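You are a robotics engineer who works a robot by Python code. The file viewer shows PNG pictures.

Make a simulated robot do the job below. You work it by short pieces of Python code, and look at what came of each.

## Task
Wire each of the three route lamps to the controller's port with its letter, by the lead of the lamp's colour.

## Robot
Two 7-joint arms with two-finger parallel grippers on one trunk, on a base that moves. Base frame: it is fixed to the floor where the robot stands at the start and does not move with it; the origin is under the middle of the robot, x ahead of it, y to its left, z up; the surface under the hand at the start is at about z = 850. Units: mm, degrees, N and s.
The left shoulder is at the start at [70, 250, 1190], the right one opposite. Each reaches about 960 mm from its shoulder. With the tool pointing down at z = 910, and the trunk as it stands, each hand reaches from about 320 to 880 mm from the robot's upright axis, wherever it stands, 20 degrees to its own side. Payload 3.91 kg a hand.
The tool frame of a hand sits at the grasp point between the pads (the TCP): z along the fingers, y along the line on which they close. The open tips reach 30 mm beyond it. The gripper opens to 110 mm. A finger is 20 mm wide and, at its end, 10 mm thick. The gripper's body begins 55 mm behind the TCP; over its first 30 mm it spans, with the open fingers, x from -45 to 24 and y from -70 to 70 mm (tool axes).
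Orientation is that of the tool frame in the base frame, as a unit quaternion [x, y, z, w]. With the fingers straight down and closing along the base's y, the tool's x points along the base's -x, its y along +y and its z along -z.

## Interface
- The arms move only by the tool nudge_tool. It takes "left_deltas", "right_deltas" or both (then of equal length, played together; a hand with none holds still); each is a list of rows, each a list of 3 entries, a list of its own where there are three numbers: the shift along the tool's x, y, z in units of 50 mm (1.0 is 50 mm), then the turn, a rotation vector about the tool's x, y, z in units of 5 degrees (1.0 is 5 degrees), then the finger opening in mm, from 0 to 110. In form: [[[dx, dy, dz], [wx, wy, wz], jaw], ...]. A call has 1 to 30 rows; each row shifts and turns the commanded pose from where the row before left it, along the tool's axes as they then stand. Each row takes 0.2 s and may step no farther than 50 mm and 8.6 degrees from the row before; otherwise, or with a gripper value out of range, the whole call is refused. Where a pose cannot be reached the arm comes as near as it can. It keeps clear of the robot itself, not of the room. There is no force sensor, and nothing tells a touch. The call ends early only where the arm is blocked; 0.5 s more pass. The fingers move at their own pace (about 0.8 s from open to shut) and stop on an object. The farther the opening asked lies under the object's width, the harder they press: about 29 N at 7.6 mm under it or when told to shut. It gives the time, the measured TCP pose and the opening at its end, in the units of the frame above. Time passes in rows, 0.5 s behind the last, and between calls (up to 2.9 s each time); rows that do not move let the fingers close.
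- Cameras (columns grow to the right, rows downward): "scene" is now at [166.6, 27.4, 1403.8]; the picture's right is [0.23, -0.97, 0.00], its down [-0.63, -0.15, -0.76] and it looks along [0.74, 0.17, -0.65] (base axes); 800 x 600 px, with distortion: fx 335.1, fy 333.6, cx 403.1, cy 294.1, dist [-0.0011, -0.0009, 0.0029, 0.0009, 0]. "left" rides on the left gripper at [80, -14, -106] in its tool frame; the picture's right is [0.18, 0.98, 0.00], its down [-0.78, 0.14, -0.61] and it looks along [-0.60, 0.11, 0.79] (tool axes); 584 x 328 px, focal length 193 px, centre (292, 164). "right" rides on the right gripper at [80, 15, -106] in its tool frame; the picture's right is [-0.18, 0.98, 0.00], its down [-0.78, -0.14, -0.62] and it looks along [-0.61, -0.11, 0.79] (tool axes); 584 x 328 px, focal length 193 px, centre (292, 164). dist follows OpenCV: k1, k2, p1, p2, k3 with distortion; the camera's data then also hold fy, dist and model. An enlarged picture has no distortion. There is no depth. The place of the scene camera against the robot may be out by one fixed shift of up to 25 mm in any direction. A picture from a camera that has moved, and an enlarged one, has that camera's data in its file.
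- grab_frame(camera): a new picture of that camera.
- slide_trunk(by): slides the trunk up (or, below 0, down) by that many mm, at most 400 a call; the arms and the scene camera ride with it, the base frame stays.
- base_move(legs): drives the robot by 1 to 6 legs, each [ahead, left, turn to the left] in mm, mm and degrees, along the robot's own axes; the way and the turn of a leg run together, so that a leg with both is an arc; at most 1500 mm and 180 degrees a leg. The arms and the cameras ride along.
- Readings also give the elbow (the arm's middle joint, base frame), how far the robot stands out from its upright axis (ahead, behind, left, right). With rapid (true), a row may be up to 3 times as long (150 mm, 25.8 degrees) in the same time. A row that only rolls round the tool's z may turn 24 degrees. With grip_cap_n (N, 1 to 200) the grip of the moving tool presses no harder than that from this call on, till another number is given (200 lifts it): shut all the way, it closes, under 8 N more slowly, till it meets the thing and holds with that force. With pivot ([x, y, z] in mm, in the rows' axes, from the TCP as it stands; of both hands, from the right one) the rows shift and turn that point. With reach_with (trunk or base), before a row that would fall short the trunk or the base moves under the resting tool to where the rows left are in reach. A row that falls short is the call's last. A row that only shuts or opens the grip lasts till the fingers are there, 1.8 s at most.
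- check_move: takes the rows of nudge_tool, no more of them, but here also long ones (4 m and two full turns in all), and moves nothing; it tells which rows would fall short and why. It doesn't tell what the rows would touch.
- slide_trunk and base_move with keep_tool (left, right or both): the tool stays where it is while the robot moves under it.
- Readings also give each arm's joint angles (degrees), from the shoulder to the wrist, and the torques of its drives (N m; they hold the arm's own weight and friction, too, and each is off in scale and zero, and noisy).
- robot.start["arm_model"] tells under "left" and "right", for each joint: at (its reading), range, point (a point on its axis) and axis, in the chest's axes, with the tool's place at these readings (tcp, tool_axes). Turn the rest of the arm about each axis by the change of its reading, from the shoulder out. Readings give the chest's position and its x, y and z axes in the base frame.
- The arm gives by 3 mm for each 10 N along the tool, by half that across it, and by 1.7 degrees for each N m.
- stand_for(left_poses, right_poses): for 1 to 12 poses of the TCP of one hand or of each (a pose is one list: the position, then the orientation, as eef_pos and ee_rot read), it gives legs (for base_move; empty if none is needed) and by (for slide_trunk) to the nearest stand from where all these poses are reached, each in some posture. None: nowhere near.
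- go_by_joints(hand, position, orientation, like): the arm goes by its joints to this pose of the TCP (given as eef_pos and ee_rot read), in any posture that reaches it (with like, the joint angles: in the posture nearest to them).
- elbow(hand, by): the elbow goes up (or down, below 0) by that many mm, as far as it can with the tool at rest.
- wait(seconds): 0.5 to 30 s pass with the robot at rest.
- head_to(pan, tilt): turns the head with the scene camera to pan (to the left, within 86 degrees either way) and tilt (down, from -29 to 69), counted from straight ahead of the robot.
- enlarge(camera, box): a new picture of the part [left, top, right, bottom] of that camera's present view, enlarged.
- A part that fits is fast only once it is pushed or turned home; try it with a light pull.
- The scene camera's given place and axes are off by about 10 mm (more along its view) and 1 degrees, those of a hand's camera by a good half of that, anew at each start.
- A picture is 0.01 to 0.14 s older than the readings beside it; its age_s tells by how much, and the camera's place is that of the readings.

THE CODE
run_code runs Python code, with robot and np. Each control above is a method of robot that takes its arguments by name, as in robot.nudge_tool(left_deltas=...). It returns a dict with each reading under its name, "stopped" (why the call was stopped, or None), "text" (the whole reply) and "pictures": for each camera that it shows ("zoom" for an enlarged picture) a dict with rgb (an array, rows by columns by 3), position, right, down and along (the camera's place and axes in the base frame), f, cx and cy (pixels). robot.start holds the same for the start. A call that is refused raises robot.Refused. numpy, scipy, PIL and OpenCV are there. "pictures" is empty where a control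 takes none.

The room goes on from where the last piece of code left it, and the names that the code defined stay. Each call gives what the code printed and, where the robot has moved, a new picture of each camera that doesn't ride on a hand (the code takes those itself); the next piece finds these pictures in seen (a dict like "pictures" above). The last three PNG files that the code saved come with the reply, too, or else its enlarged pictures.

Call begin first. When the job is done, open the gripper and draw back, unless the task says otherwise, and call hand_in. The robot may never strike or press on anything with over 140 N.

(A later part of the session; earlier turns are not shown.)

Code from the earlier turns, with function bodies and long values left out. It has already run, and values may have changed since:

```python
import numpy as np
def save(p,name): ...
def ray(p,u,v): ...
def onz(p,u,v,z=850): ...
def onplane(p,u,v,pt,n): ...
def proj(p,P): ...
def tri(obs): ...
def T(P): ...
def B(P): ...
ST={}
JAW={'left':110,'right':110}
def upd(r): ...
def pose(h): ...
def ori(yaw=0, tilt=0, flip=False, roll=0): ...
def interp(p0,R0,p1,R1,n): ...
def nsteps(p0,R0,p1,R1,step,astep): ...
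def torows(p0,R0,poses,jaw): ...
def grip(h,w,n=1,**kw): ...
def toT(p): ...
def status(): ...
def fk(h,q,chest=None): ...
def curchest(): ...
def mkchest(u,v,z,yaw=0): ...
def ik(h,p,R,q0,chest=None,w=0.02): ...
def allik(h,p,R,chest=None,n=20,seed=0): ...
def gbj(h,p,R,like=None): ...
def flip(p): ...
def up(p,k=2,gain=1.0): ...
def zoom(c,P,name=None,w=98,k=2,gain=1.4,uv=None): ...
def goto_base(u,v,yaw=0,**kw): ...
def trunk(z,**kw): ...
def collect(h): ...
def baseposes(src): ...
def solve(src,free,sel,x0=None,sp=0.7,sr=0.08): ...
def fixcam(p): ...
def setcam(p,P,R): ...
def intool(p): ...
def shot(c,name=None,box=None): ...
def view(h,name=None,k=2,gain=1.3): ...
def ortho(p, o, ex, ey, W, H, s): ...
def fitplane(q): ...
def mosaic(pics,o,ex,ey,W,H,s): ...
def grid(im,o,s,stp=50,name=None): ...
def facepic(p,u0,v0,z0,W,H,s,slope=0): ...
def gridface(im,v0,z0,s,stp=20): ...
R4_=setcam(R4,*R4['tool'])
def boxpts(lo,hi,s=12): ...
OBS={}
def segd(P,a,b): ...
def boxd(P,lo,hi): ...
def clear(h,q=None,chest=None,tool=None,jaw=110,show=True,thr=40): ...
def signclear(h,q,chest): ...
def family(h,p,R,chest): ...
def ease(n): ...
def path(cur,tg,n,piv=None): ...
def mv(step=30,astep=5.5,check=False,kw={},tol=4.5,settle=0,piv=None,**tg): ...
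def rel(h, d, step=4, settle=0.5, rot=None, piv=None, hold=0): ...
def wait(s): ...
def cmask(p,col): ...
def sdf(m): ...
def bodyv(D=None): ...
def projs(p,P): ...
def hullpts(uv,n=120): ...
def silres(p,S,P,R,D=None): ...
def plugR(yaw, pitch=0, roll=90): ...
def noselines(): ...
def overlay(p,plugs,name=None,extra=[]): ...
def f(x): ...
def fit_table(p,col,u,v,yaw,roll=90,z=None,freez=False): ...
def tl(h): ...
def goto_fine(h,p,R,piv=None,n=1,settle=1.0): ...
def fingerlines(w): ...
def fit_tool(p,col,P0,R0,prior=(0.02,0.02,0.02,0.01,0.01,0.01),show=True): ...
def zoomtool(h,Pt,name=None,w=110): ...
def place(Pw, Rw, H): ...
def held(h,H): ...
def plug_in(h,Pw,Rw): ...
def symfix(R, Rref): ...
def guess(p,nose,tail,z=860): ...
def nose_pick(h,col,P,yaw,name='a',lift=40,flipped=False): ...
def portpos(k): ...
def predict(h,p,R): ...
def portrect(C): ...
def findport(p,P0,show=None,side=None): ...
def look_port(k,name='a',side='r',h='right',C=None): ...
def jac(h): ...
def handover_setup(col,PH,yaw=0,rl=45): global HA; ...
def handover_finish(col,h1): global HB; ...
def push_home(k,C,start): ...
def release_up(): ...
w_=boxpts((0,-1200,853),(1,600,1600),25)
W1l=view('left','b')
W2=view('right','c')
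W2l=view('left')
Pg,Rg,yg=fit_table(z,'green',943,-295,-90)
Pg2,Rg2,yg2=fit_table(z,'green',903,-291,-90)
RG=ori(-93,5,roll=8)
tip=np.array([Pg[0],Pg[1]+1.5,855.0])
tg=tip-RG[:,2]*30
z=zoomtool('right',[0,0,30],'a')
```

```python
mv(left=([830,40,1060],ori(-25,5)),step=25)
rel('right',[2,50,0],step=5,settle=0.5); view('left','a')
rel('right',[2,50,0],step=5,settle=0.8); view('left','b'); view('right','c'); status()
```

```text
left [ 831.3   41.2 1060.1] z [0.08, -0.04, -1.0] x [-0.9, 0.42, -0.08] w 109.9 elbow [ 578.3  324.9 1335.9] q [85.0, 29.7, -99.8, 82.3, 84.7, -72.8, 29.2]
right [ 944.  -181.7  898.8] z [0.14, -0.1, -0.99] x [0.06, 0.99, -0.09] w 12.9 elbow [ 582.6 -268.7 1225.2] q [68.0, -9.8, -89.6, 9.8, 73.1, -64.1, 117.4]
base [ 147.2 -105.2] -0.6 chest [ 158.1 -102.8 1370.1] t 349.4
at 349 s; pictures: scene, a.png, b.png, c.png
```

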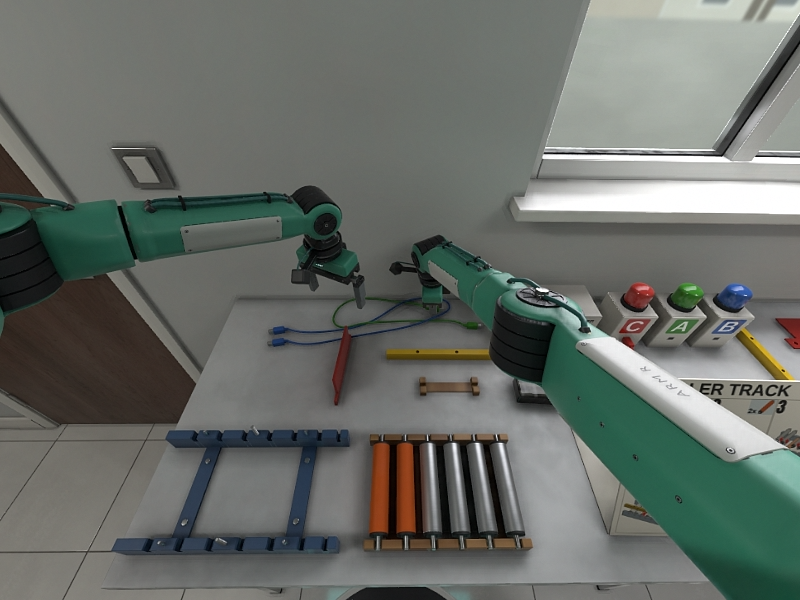

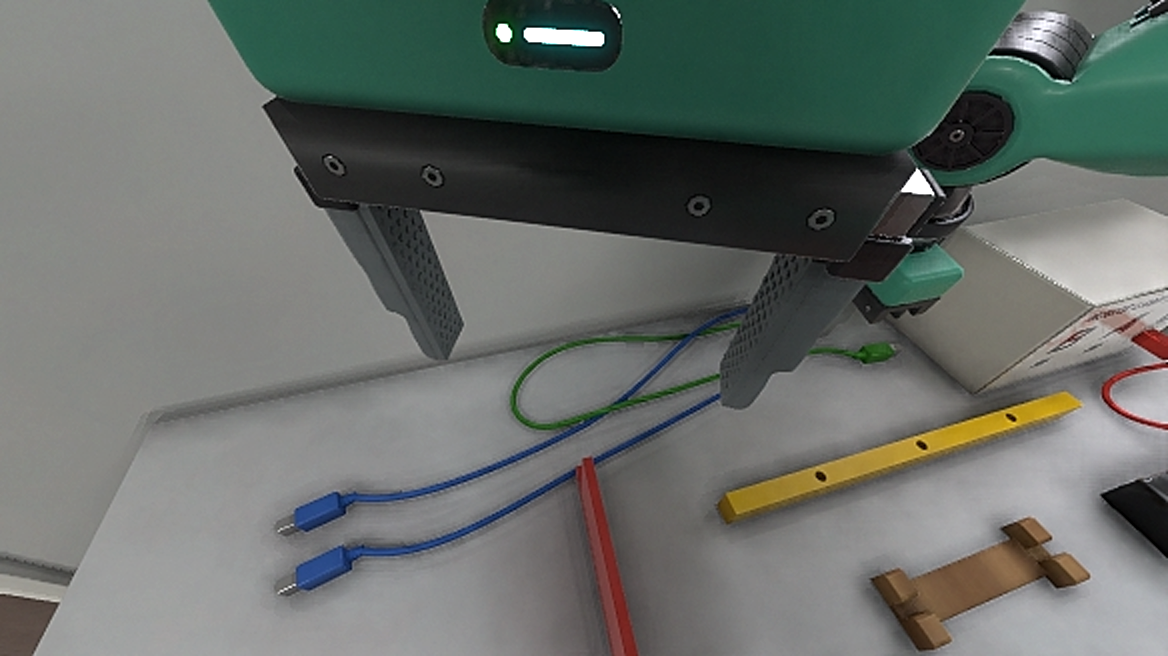

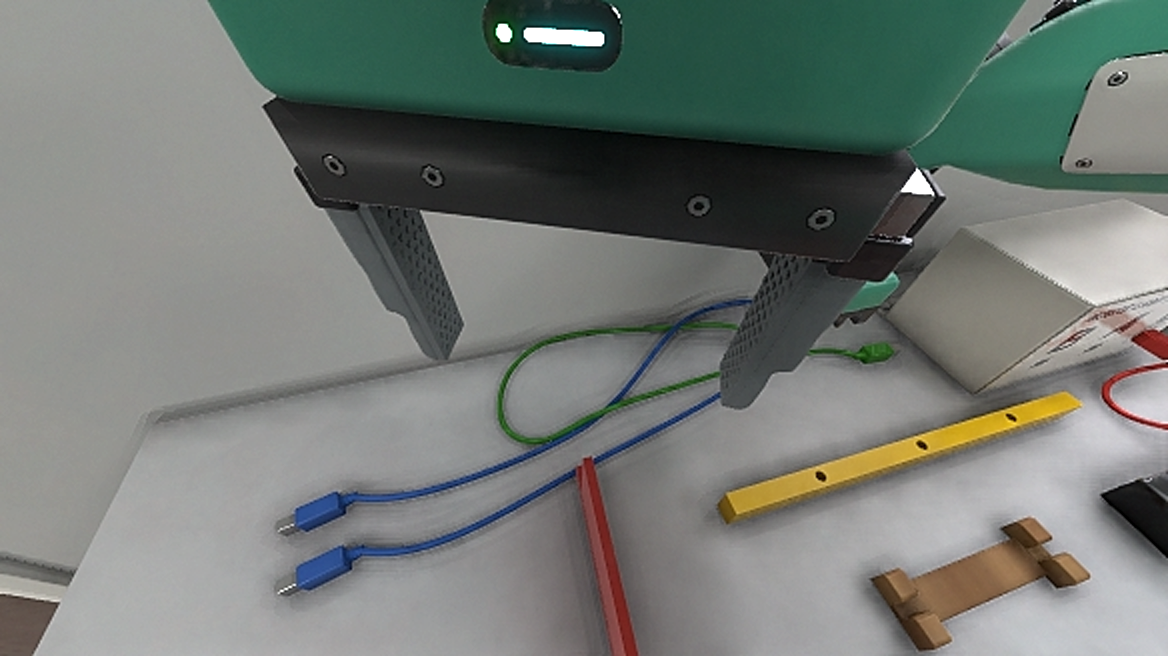

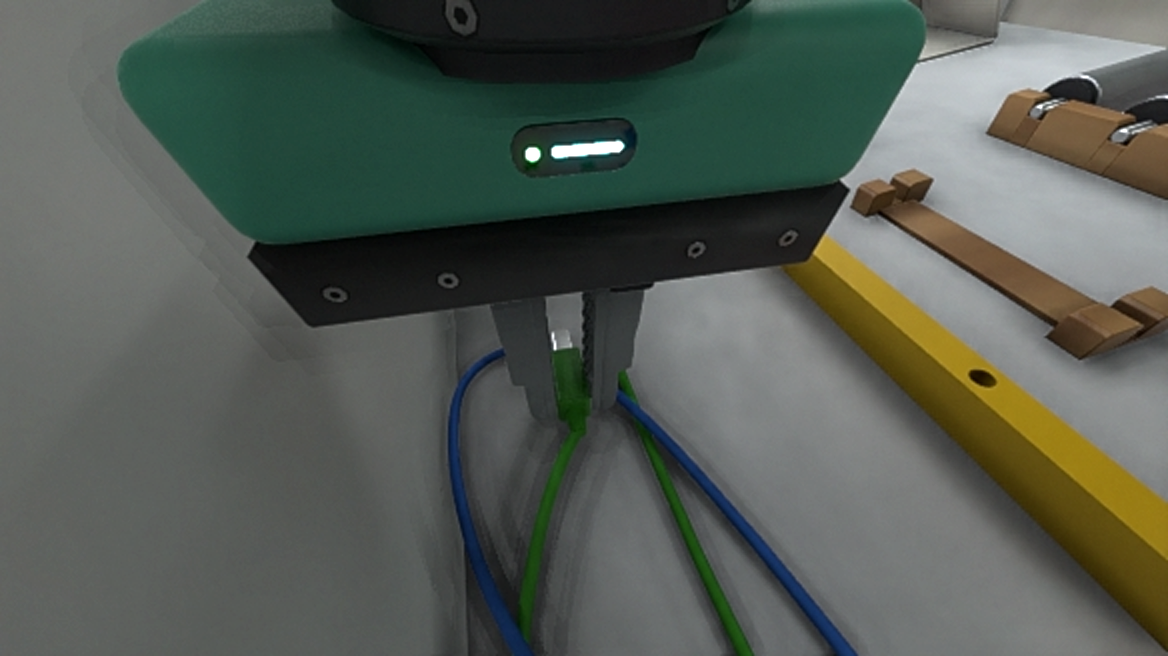

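```python
rel('right',[0,0,6],settle=0)
trunk(1280,keep_tool='both'); status()
p,_=tl('right'); rel('right',[938-p[0],-168-p[1],0],step=4,settle=0.5)
p,_=tl('right'); rel('right',[0,0,886.5-p[2]],step=4,settle=0.5); clear('right',jaw=14)
grip('right',22,2)
rel('right',[-6,0,45],step=8,settle=0); rel('right',[-25,0,40],step=10,settle=0.8)
V1=view('right','a'); grid(ortho(V1,[1040,280,853],[0,-1,0],[-1,0,0],1400,600,2.0),[1040,280,853],2.0,50,'b');
```

```text
left [ 829.9   40.2 1061.3] z [0.08, -0.04, -1.0] x [-0.9, 0.42, -0.08] w 109.9 elbow [ 575.9  331.1 1288.9] q [91.4, 31.0, -96.3, 84.8, 89.2, -80.1, 29.2]
right [ 938.3 -184.1  907.3] z [0.13, -0.09, -0.99] x [0.06, 0.99, -0.08] w 12.9 elbow [ 606.5 -369.5 1181.5] q [75.3, 4.4, -90.4, 40.5, 72.3, -74.8, 132.2]
base [ 147.2 -105.2] -0.6 chest [ 157.8 -103.9 1281.7] t 352.9
right clear {'wall-wrist': 37, 'wall-body': 6, 'wall-cam': 35}
at 362 s; pictures: scene, a.png, b.png
```

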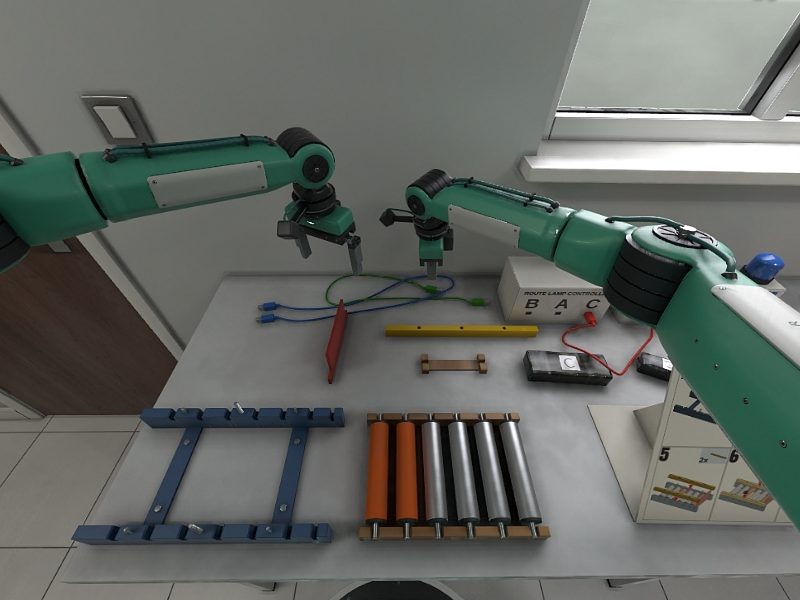

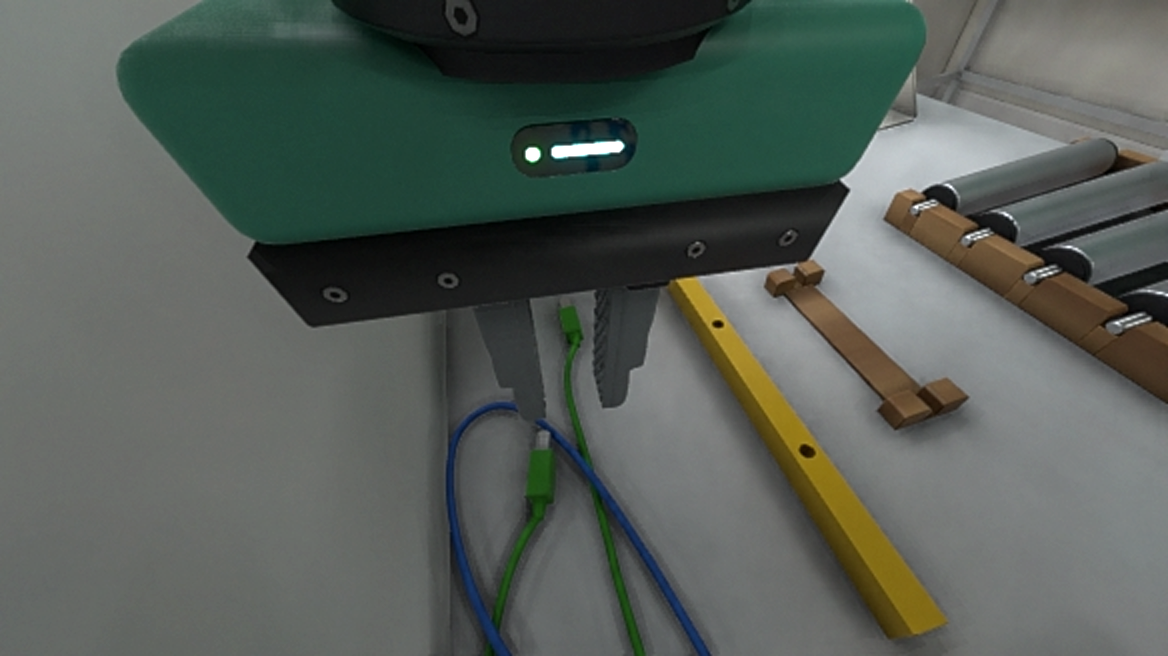

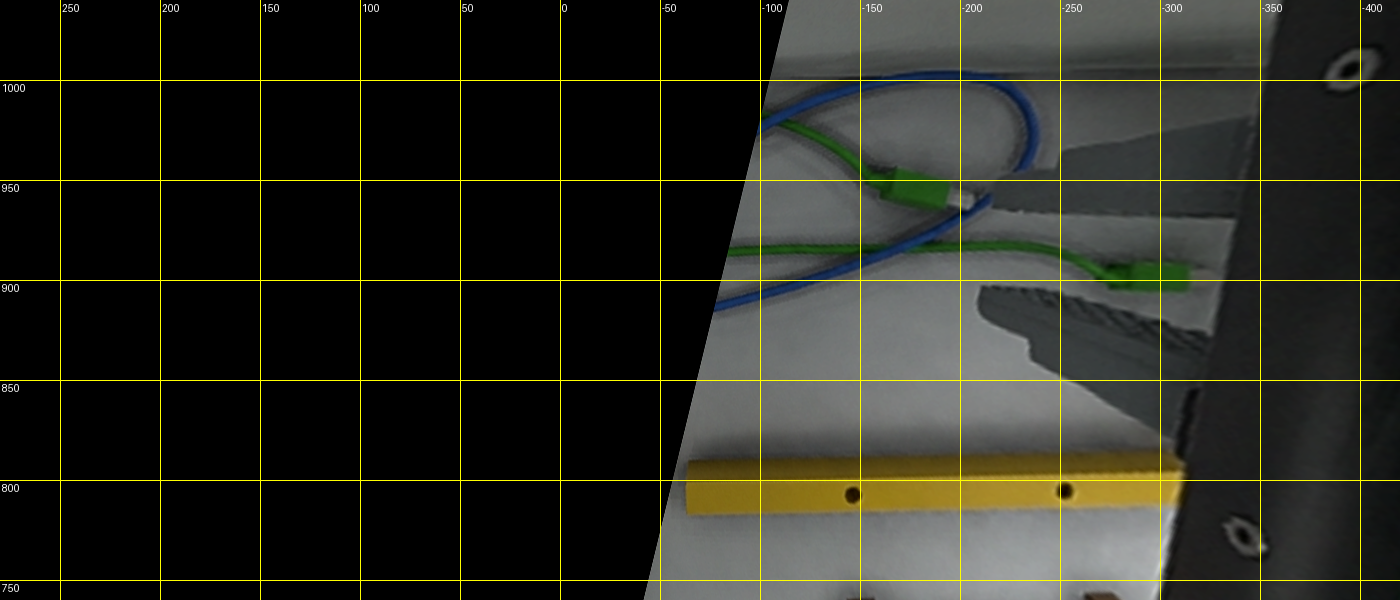

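```python
JAW['right']=30
mv(left=([800,120,1100],ori(0,5)),step=25)
mv(right=([890,-215,990],ori(-10,8)),step=20,settle=1); clear('right',jaw=30)
V2=view('right','a'); z=zoom('right',[950,-205,855],'b',w=110)
o2=[1030,-100,852]; grid(ortho(z,o2,[0,-1,0],[-1,0,0],1000,750,5.0),o2,5.0,10,'c');
```

```text
right clear {}
at 368 s; pictures: scene, a.png, b.png, c.png
```

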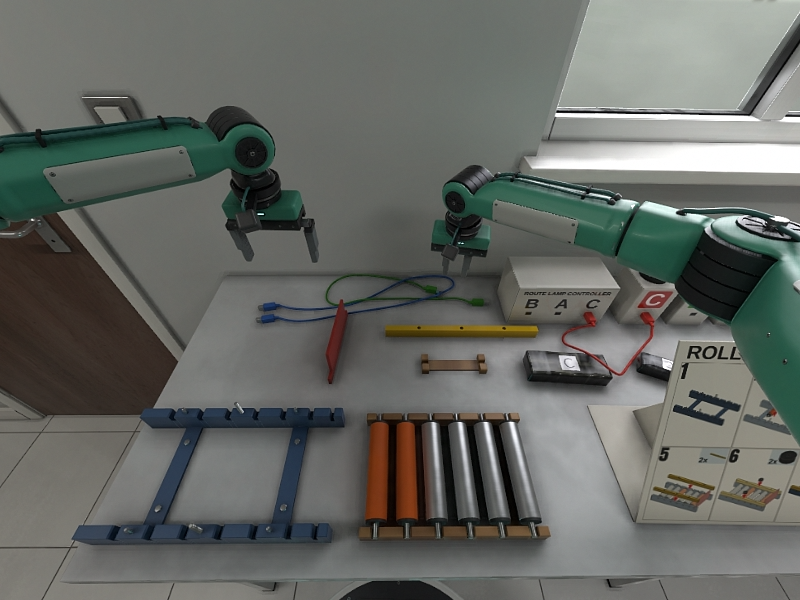

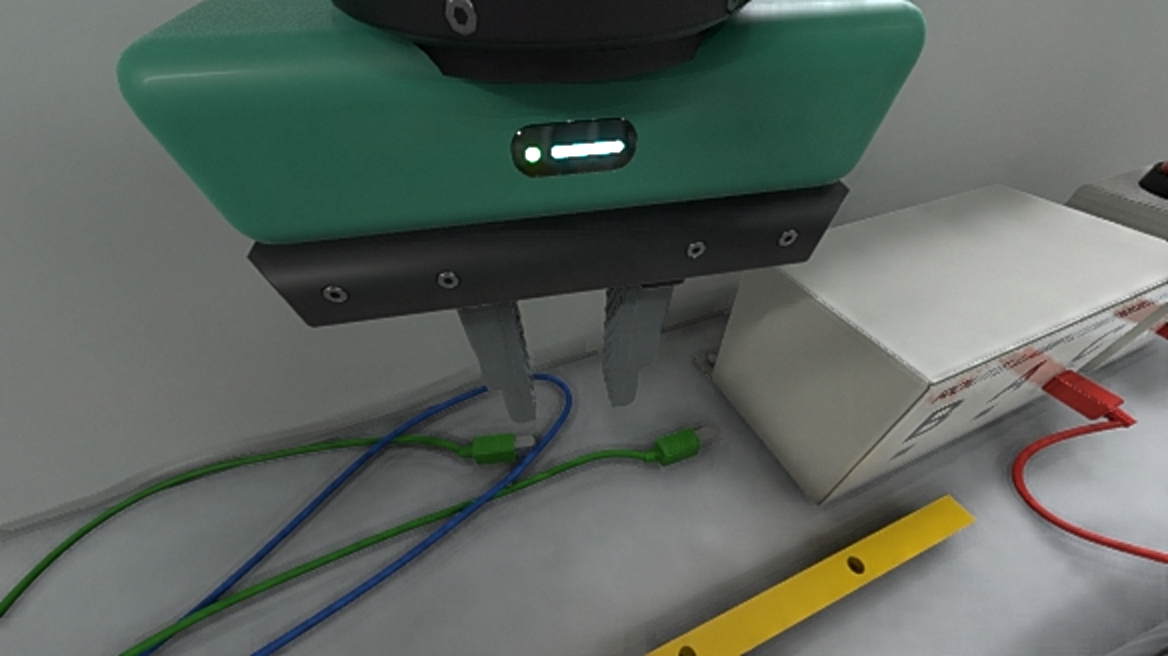

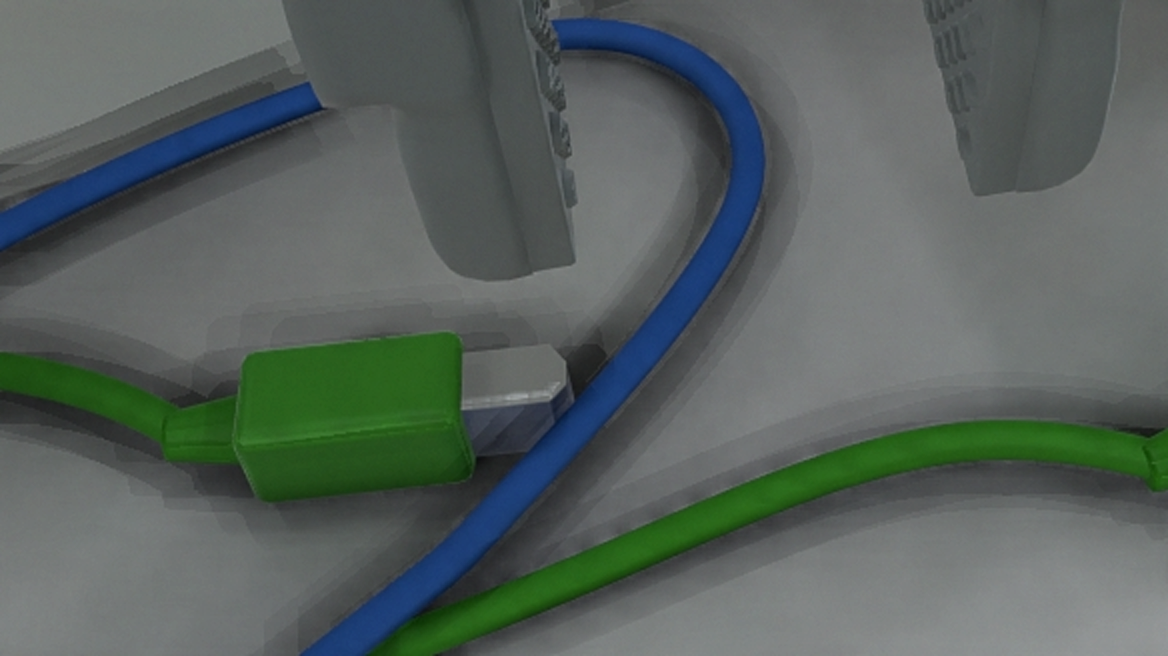

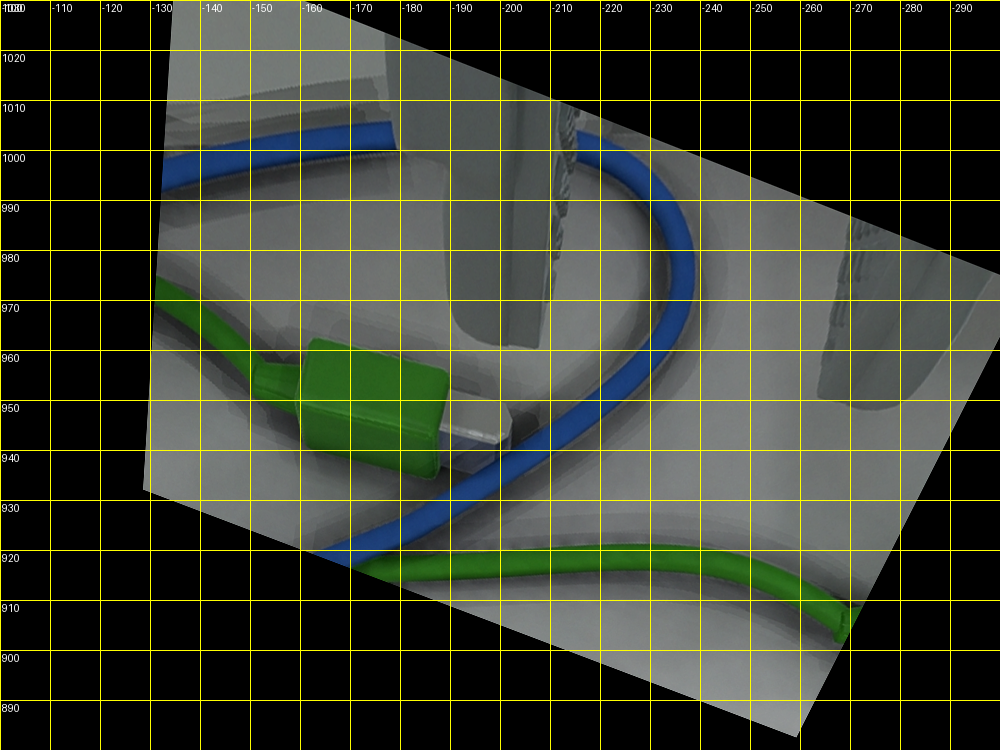

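```python
JAW['right']=22
RB=ori(-8,12); tip=np.array([972,-235.5,852.2]); tg=tip-RB[:,2]*30
print(predict('right',tg,RB))
mv(right=(tg-RB[:,2]*30,RB),step=15,settle=0.5)
goto_fine('right',tg-RB[:,2]*8,RB); clear('right',jaw=22)
goto_fine('right',tg,RB)
zoomtool('right',[0,0,28],'a')
grip('right',10); print(grip('right',0,2))
rel('right',[-6,4,25],step=5,settle=0.5); print(ST['right_width'])
zoomtool('right',[0,0,28],'b'); view('right','c');
```

```text
{'sign-upper': 29, 'wall-fore': 31, 'wall-wrist': 20, 'wall-body': 3, 'wall-fing': 24}
at [ 964.9 -235.6  890.6] err [ 0.7 -1.2  1.2] [0.24, -0.19, -0.08]
right clear {'sign-upper': 20, 'sign-fore': 38, 'wall-fore': 36, 'wall-wrist': 26, 'wall-body': 4, 'wall-fing': 31}
at [ 965.8 -233.9  882.3] err [0.  0.7 0.7] [-0.15, -0.14, -0.1]
4.0
4.0
at 378 s; pictures: scene, a.png, b.png, c.png
```

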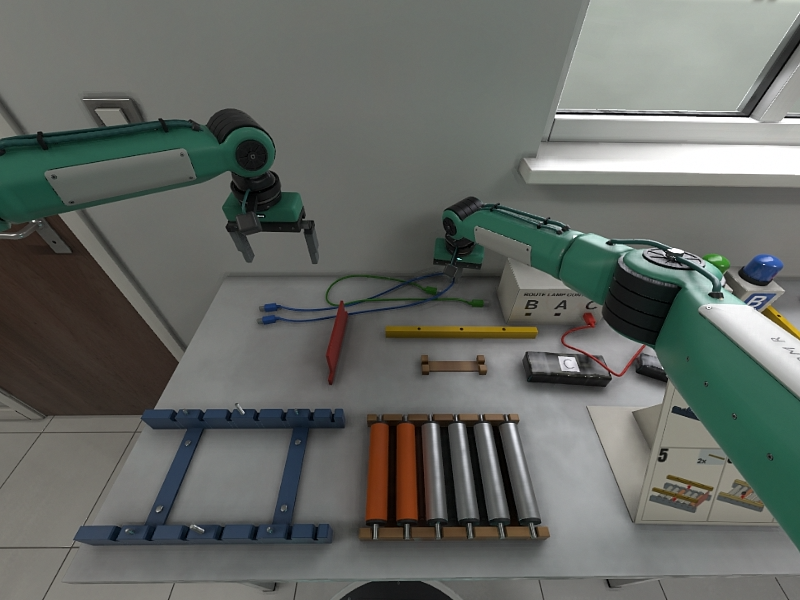

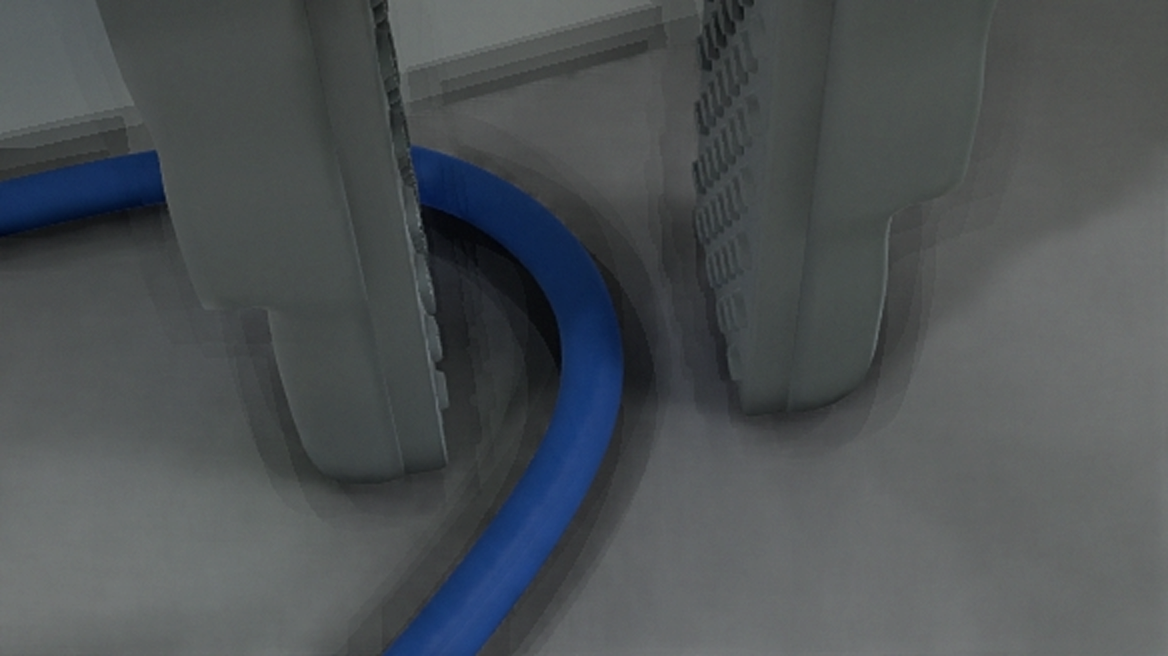

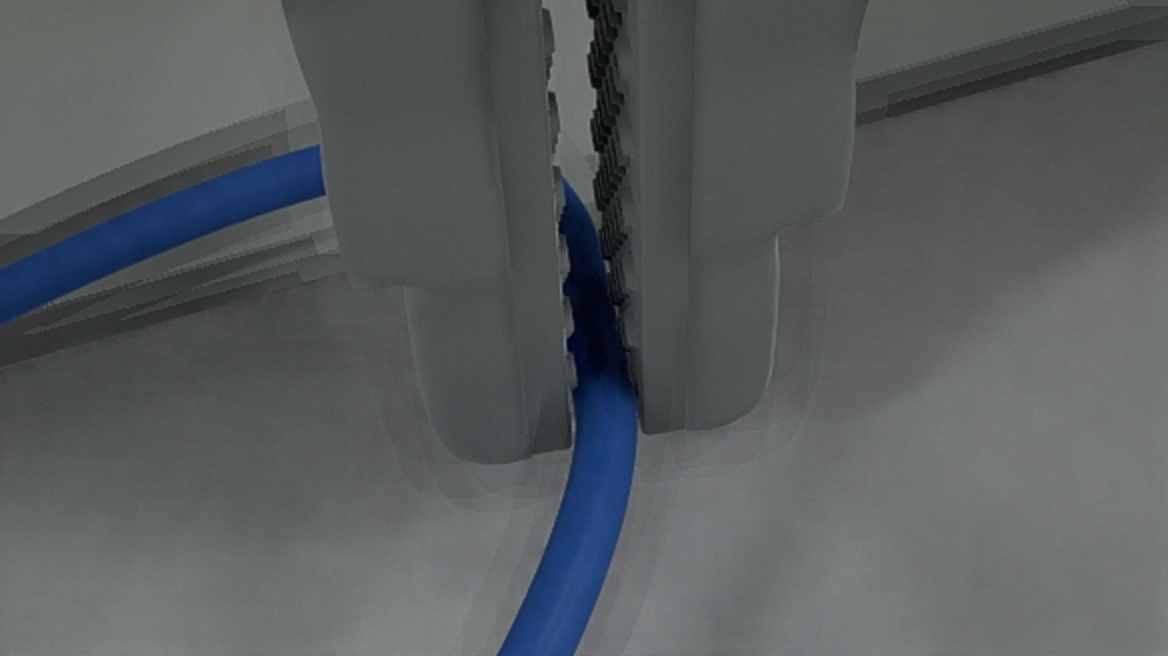

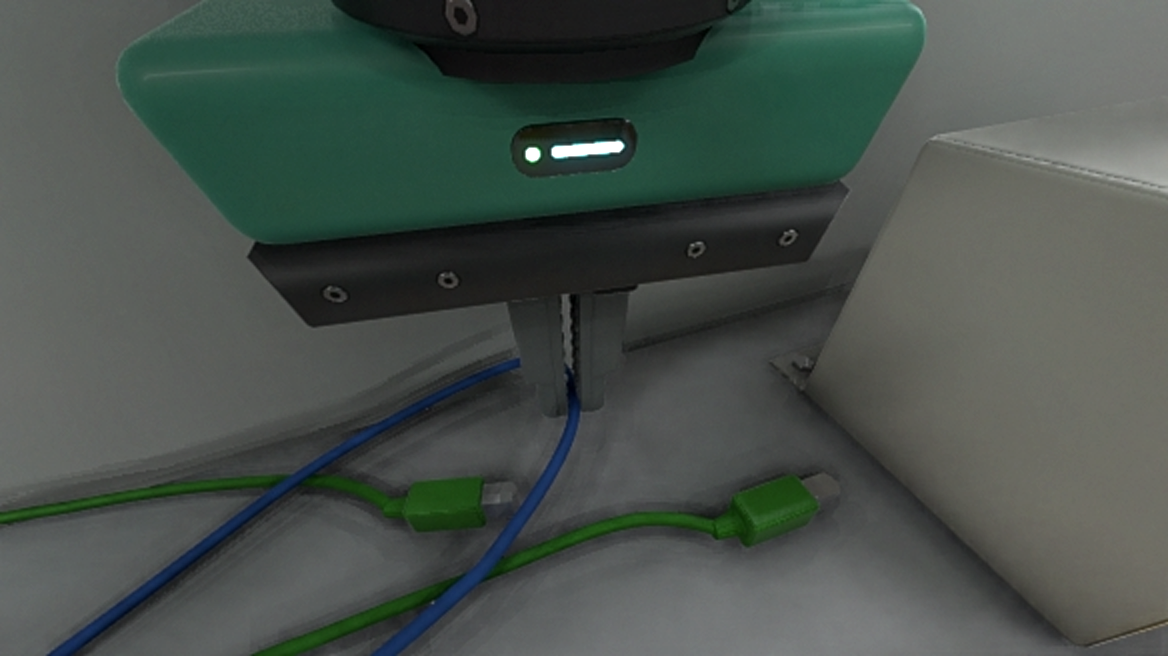

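```python
mv(right=([945,-205,980],ori(-5,12)),step=10)
mv(right=([935,-165,1040],ori(-5,12)),step=10); clear('right',jaw=5)
JAW['left']=30
mv(left=([860,70,1020],ori(-10,8)),step=20,settle=1); status()
V3=view('left','a'); view('right','b')
grid(ortho(V3,[1040,280,852],[0,-1,0],[-1,0,0],1400,600,2.0),[1040,280,852],2.0,25,'c');
```

```text
right clear {'wall-body': 39}
left [ 860.5   69.9 1021.5] z [0.14, -0.03, -0.99] x [-0.98, 0.17, -0.14] w 30.2 elbow [ 573.   339.8 1270.2] q [87.7, 31.9, -96.8, 80.6, 83.9, -75.2, 40.5]
right [ 933.  -166.8 1038.5] z [0.21, -0.02, -0.98] x [-0.97, 0.08, -0.21] w 4.0 elbow [ 614.2 -413.3 1260.5] q [86.5, 11.0, -92.6, 56.8, 79.0, -77.6, 51.8]
base [ 147.2 -105.2] -0.6 chest [ 158.3 -103.2 1283.3] t 385.0
at 385 s; pictures: scene, a.png, b.png, c.png
```

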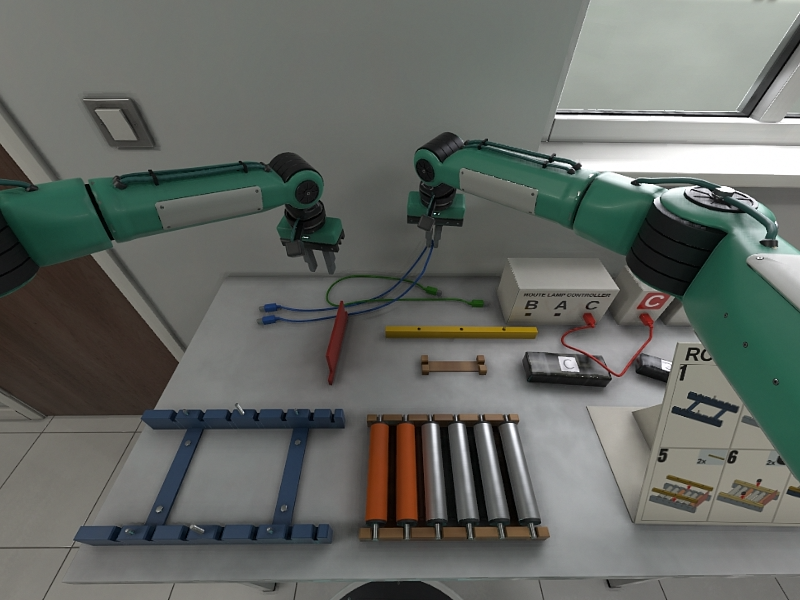

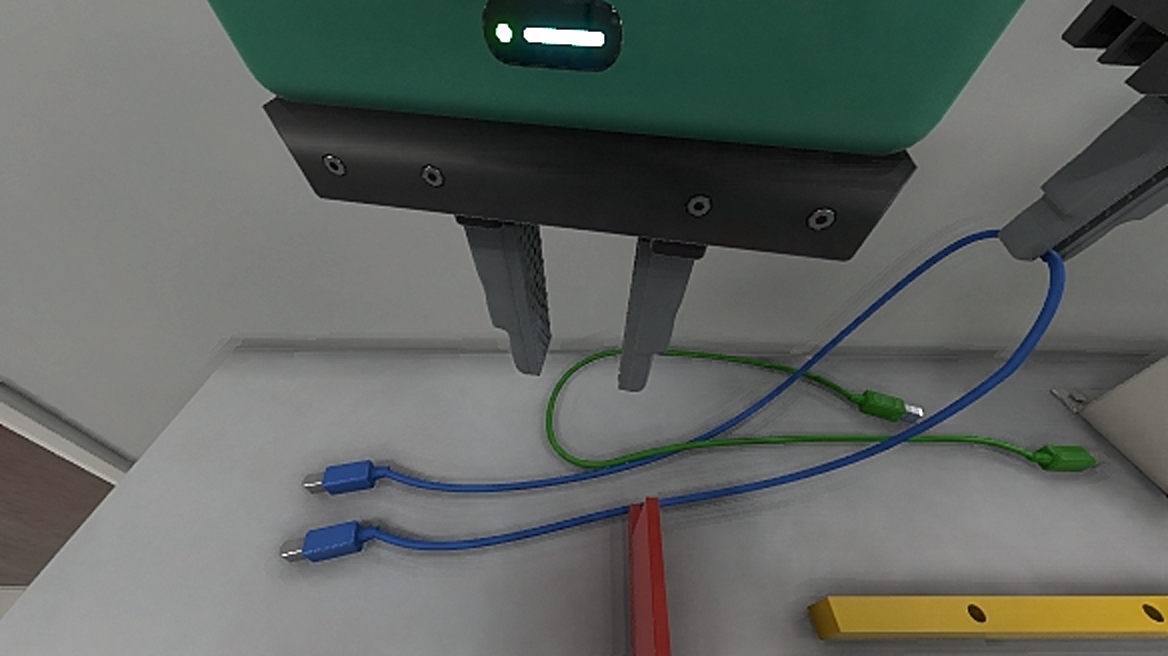

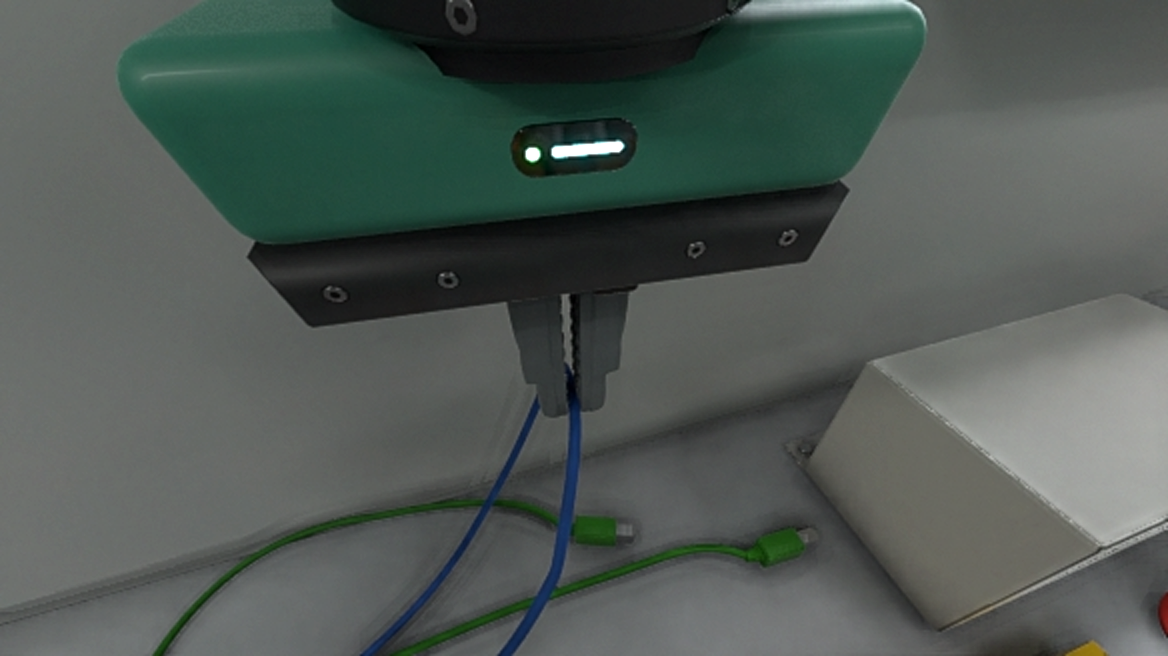

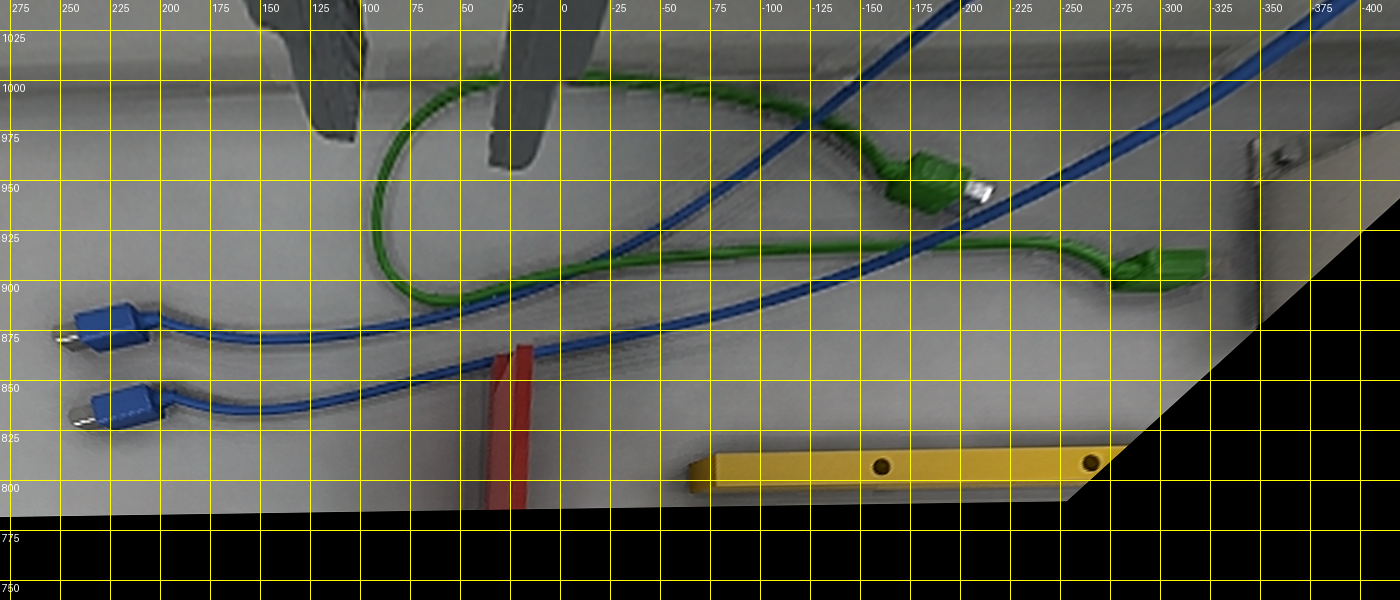

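```python
JAW['left']=24
RB=ori(0,6); tip=np.array([935,92,851.6]); tg=tip-RB[:,2]*30
print(predict('left',tg,RB))
mv(left=(tg-RB[:,2]*35,RB),step=15,settle=0.8)
z=zoomtool('left',[0,0,62],None,w=110); o2=[980,140,852]; grid(ortho(z,o2,[0,-1,0],[-1,0,0],500,450,5.0),o2,5.0,10,'a')
goto_fine('left',tg-RB[:,2]*6,RB); clear('left',jaw=24)
goto_fine('left',tg,RB)
zoomtool('left',[0,0,28],'b')
grip('left',10); print(grip('left',0,2))
rel('left',[0,0,25],step=5,settle=0.5); print(ST['left_width']); view('left','c');
```

```text
{'wall-fore': 39, 'wall-wrist': 34, 'wall-body': 31, 'plate-cam': 25}
at [931.1  90.1 886. ] err [-0.2 -1.9 -1.4] [0.1, -0.01, 0.09]
left clear {'wall-wrist': 38, 'wall-body': 34, 'plate-cam': 33}
at [932.9  92.7 882.1] err [1.  0.7 0.6] [0.09, 0.02, 0.11]
4.1
4.1
at 395 s; pictures: scene, a.png, b.png, c.png
```

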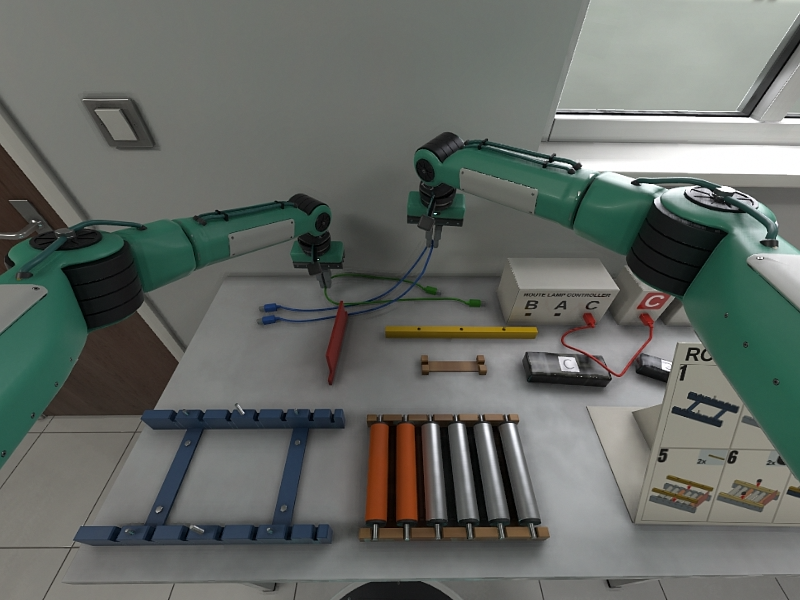

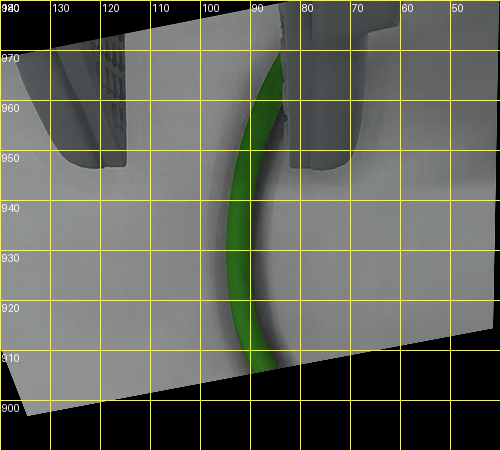

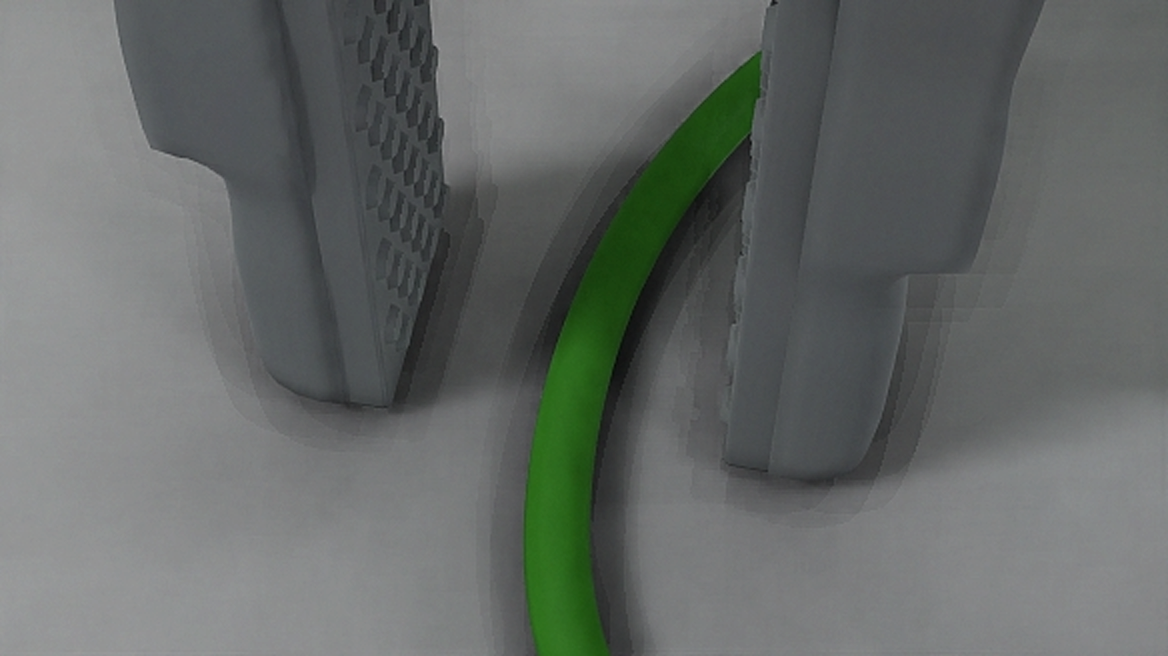

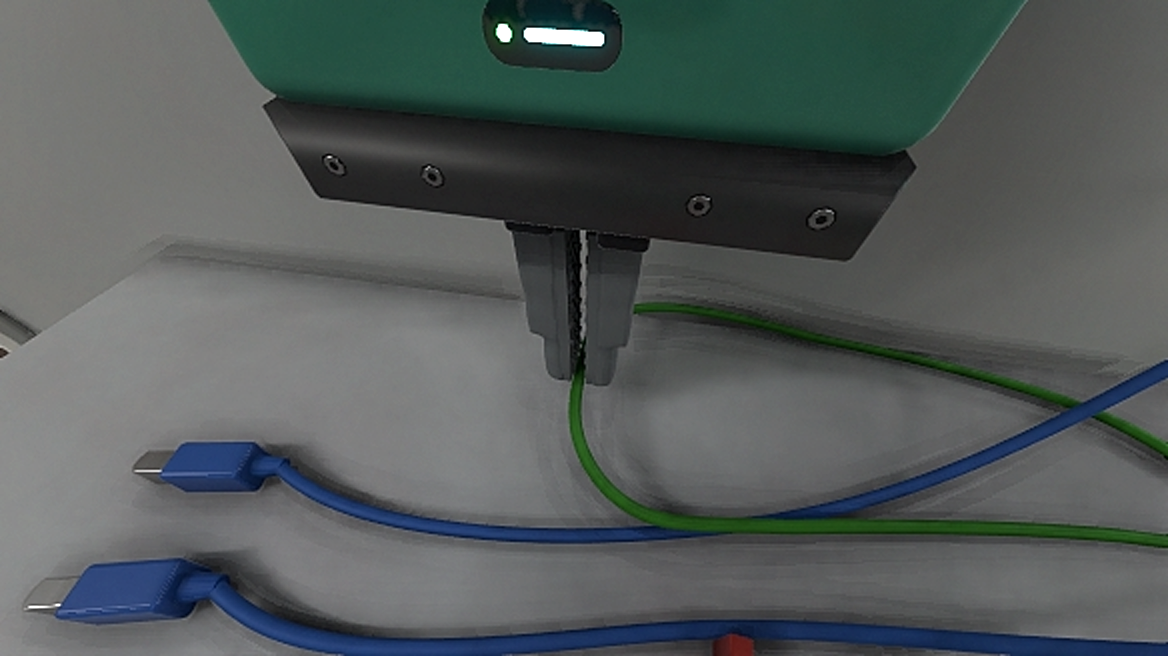

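```python
mv(left=([932,190,950],ori(0,6)),step=8,settle=0.5); zoom('scene',[920,0,880],'a',w=260,k=1,gain=1.3)
mv(left=([930,225,1060],ori(0,6)),step=8,settle=0.5); zoom('scene',[920,0,880],'b',w=260,k=1,gain=1.3); view('right','c');
```

```text
at 404 s; pictures: scene, a.png, b.png, c.png
```

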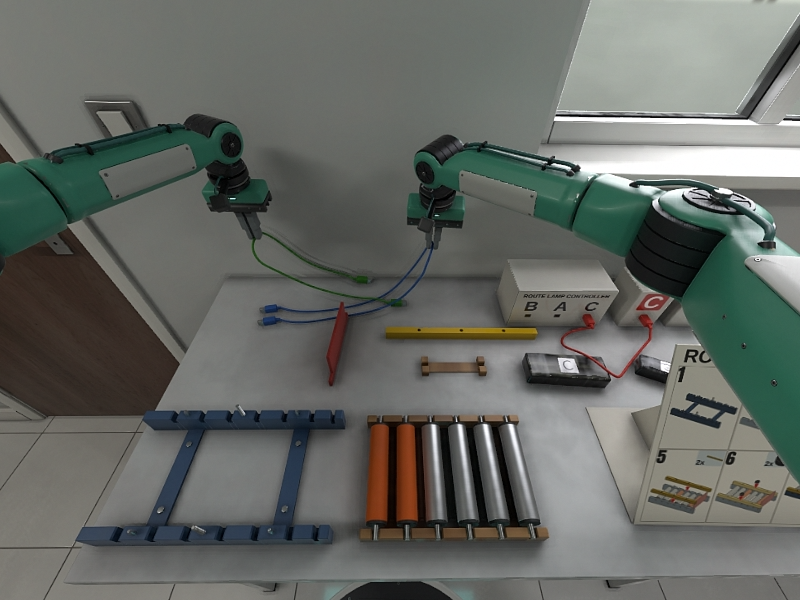

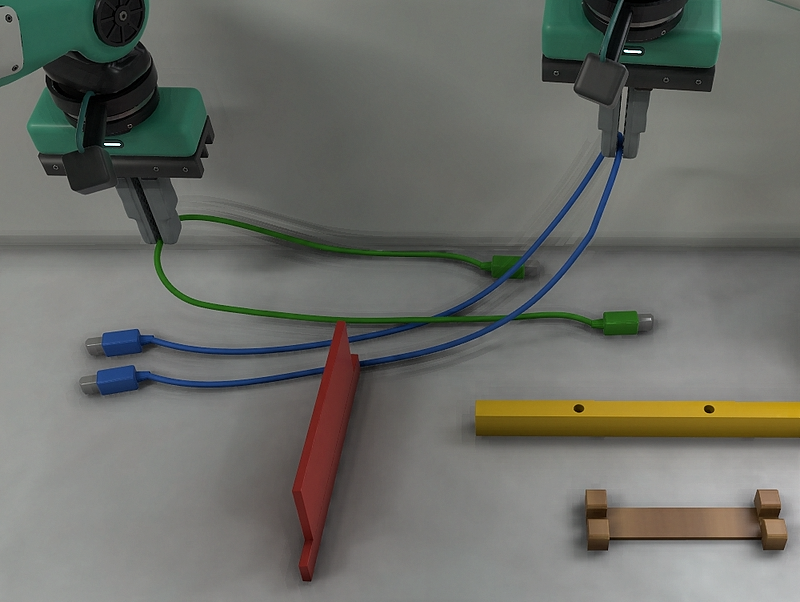

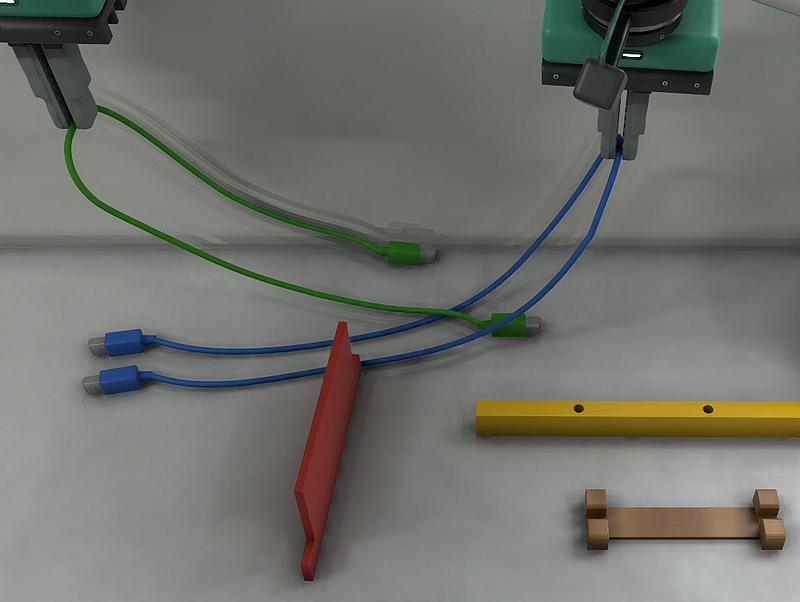

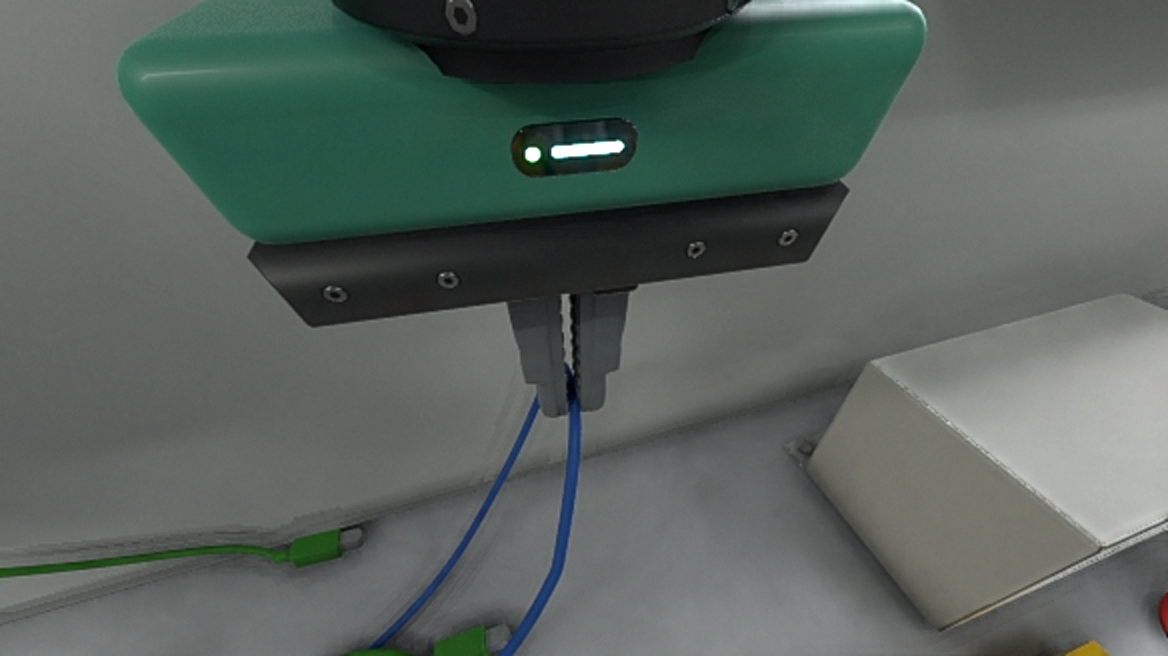

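```python
mv(left=([905,90,1170],ori(0,6)),step=10,settle=0.5); zoom('scene',[920,0,980],'a',w=300,k=1,gain=1.3)
mv(left=([890,50,1270],ori(0,6)),step=8,settle=0.5); zoom('scene',[920,0,980],'b',w=300,k=1,gain=1.3); status()
```

```text
left [ 889.5   50.6 1271.4] z [0.1, 0.01, -0.99] x [-1.0, -0.0, -0.1] w 4.0 elbow [ 584.   279.4 1377.9] q [105.9, 22.5, -89.5, 63.9, 96.0, -98.1, 42.2]
right [ 933.  -166.9 1038.5] z [0.21, -0.02, -0.98] x [-0.97, 0.08, -0.21] w 4.0 elbow [ 616.7 -412.8 1252.9] q [86.9, 11.1, -92.4, 57.0, 79.2, -78.0, 51.8]
base [ 147.2 -105.2] -0.6 chest [ 157.  -102.5 1278. ] t 413.0
at 413 s; pictures: scene, a.png, b.png
```

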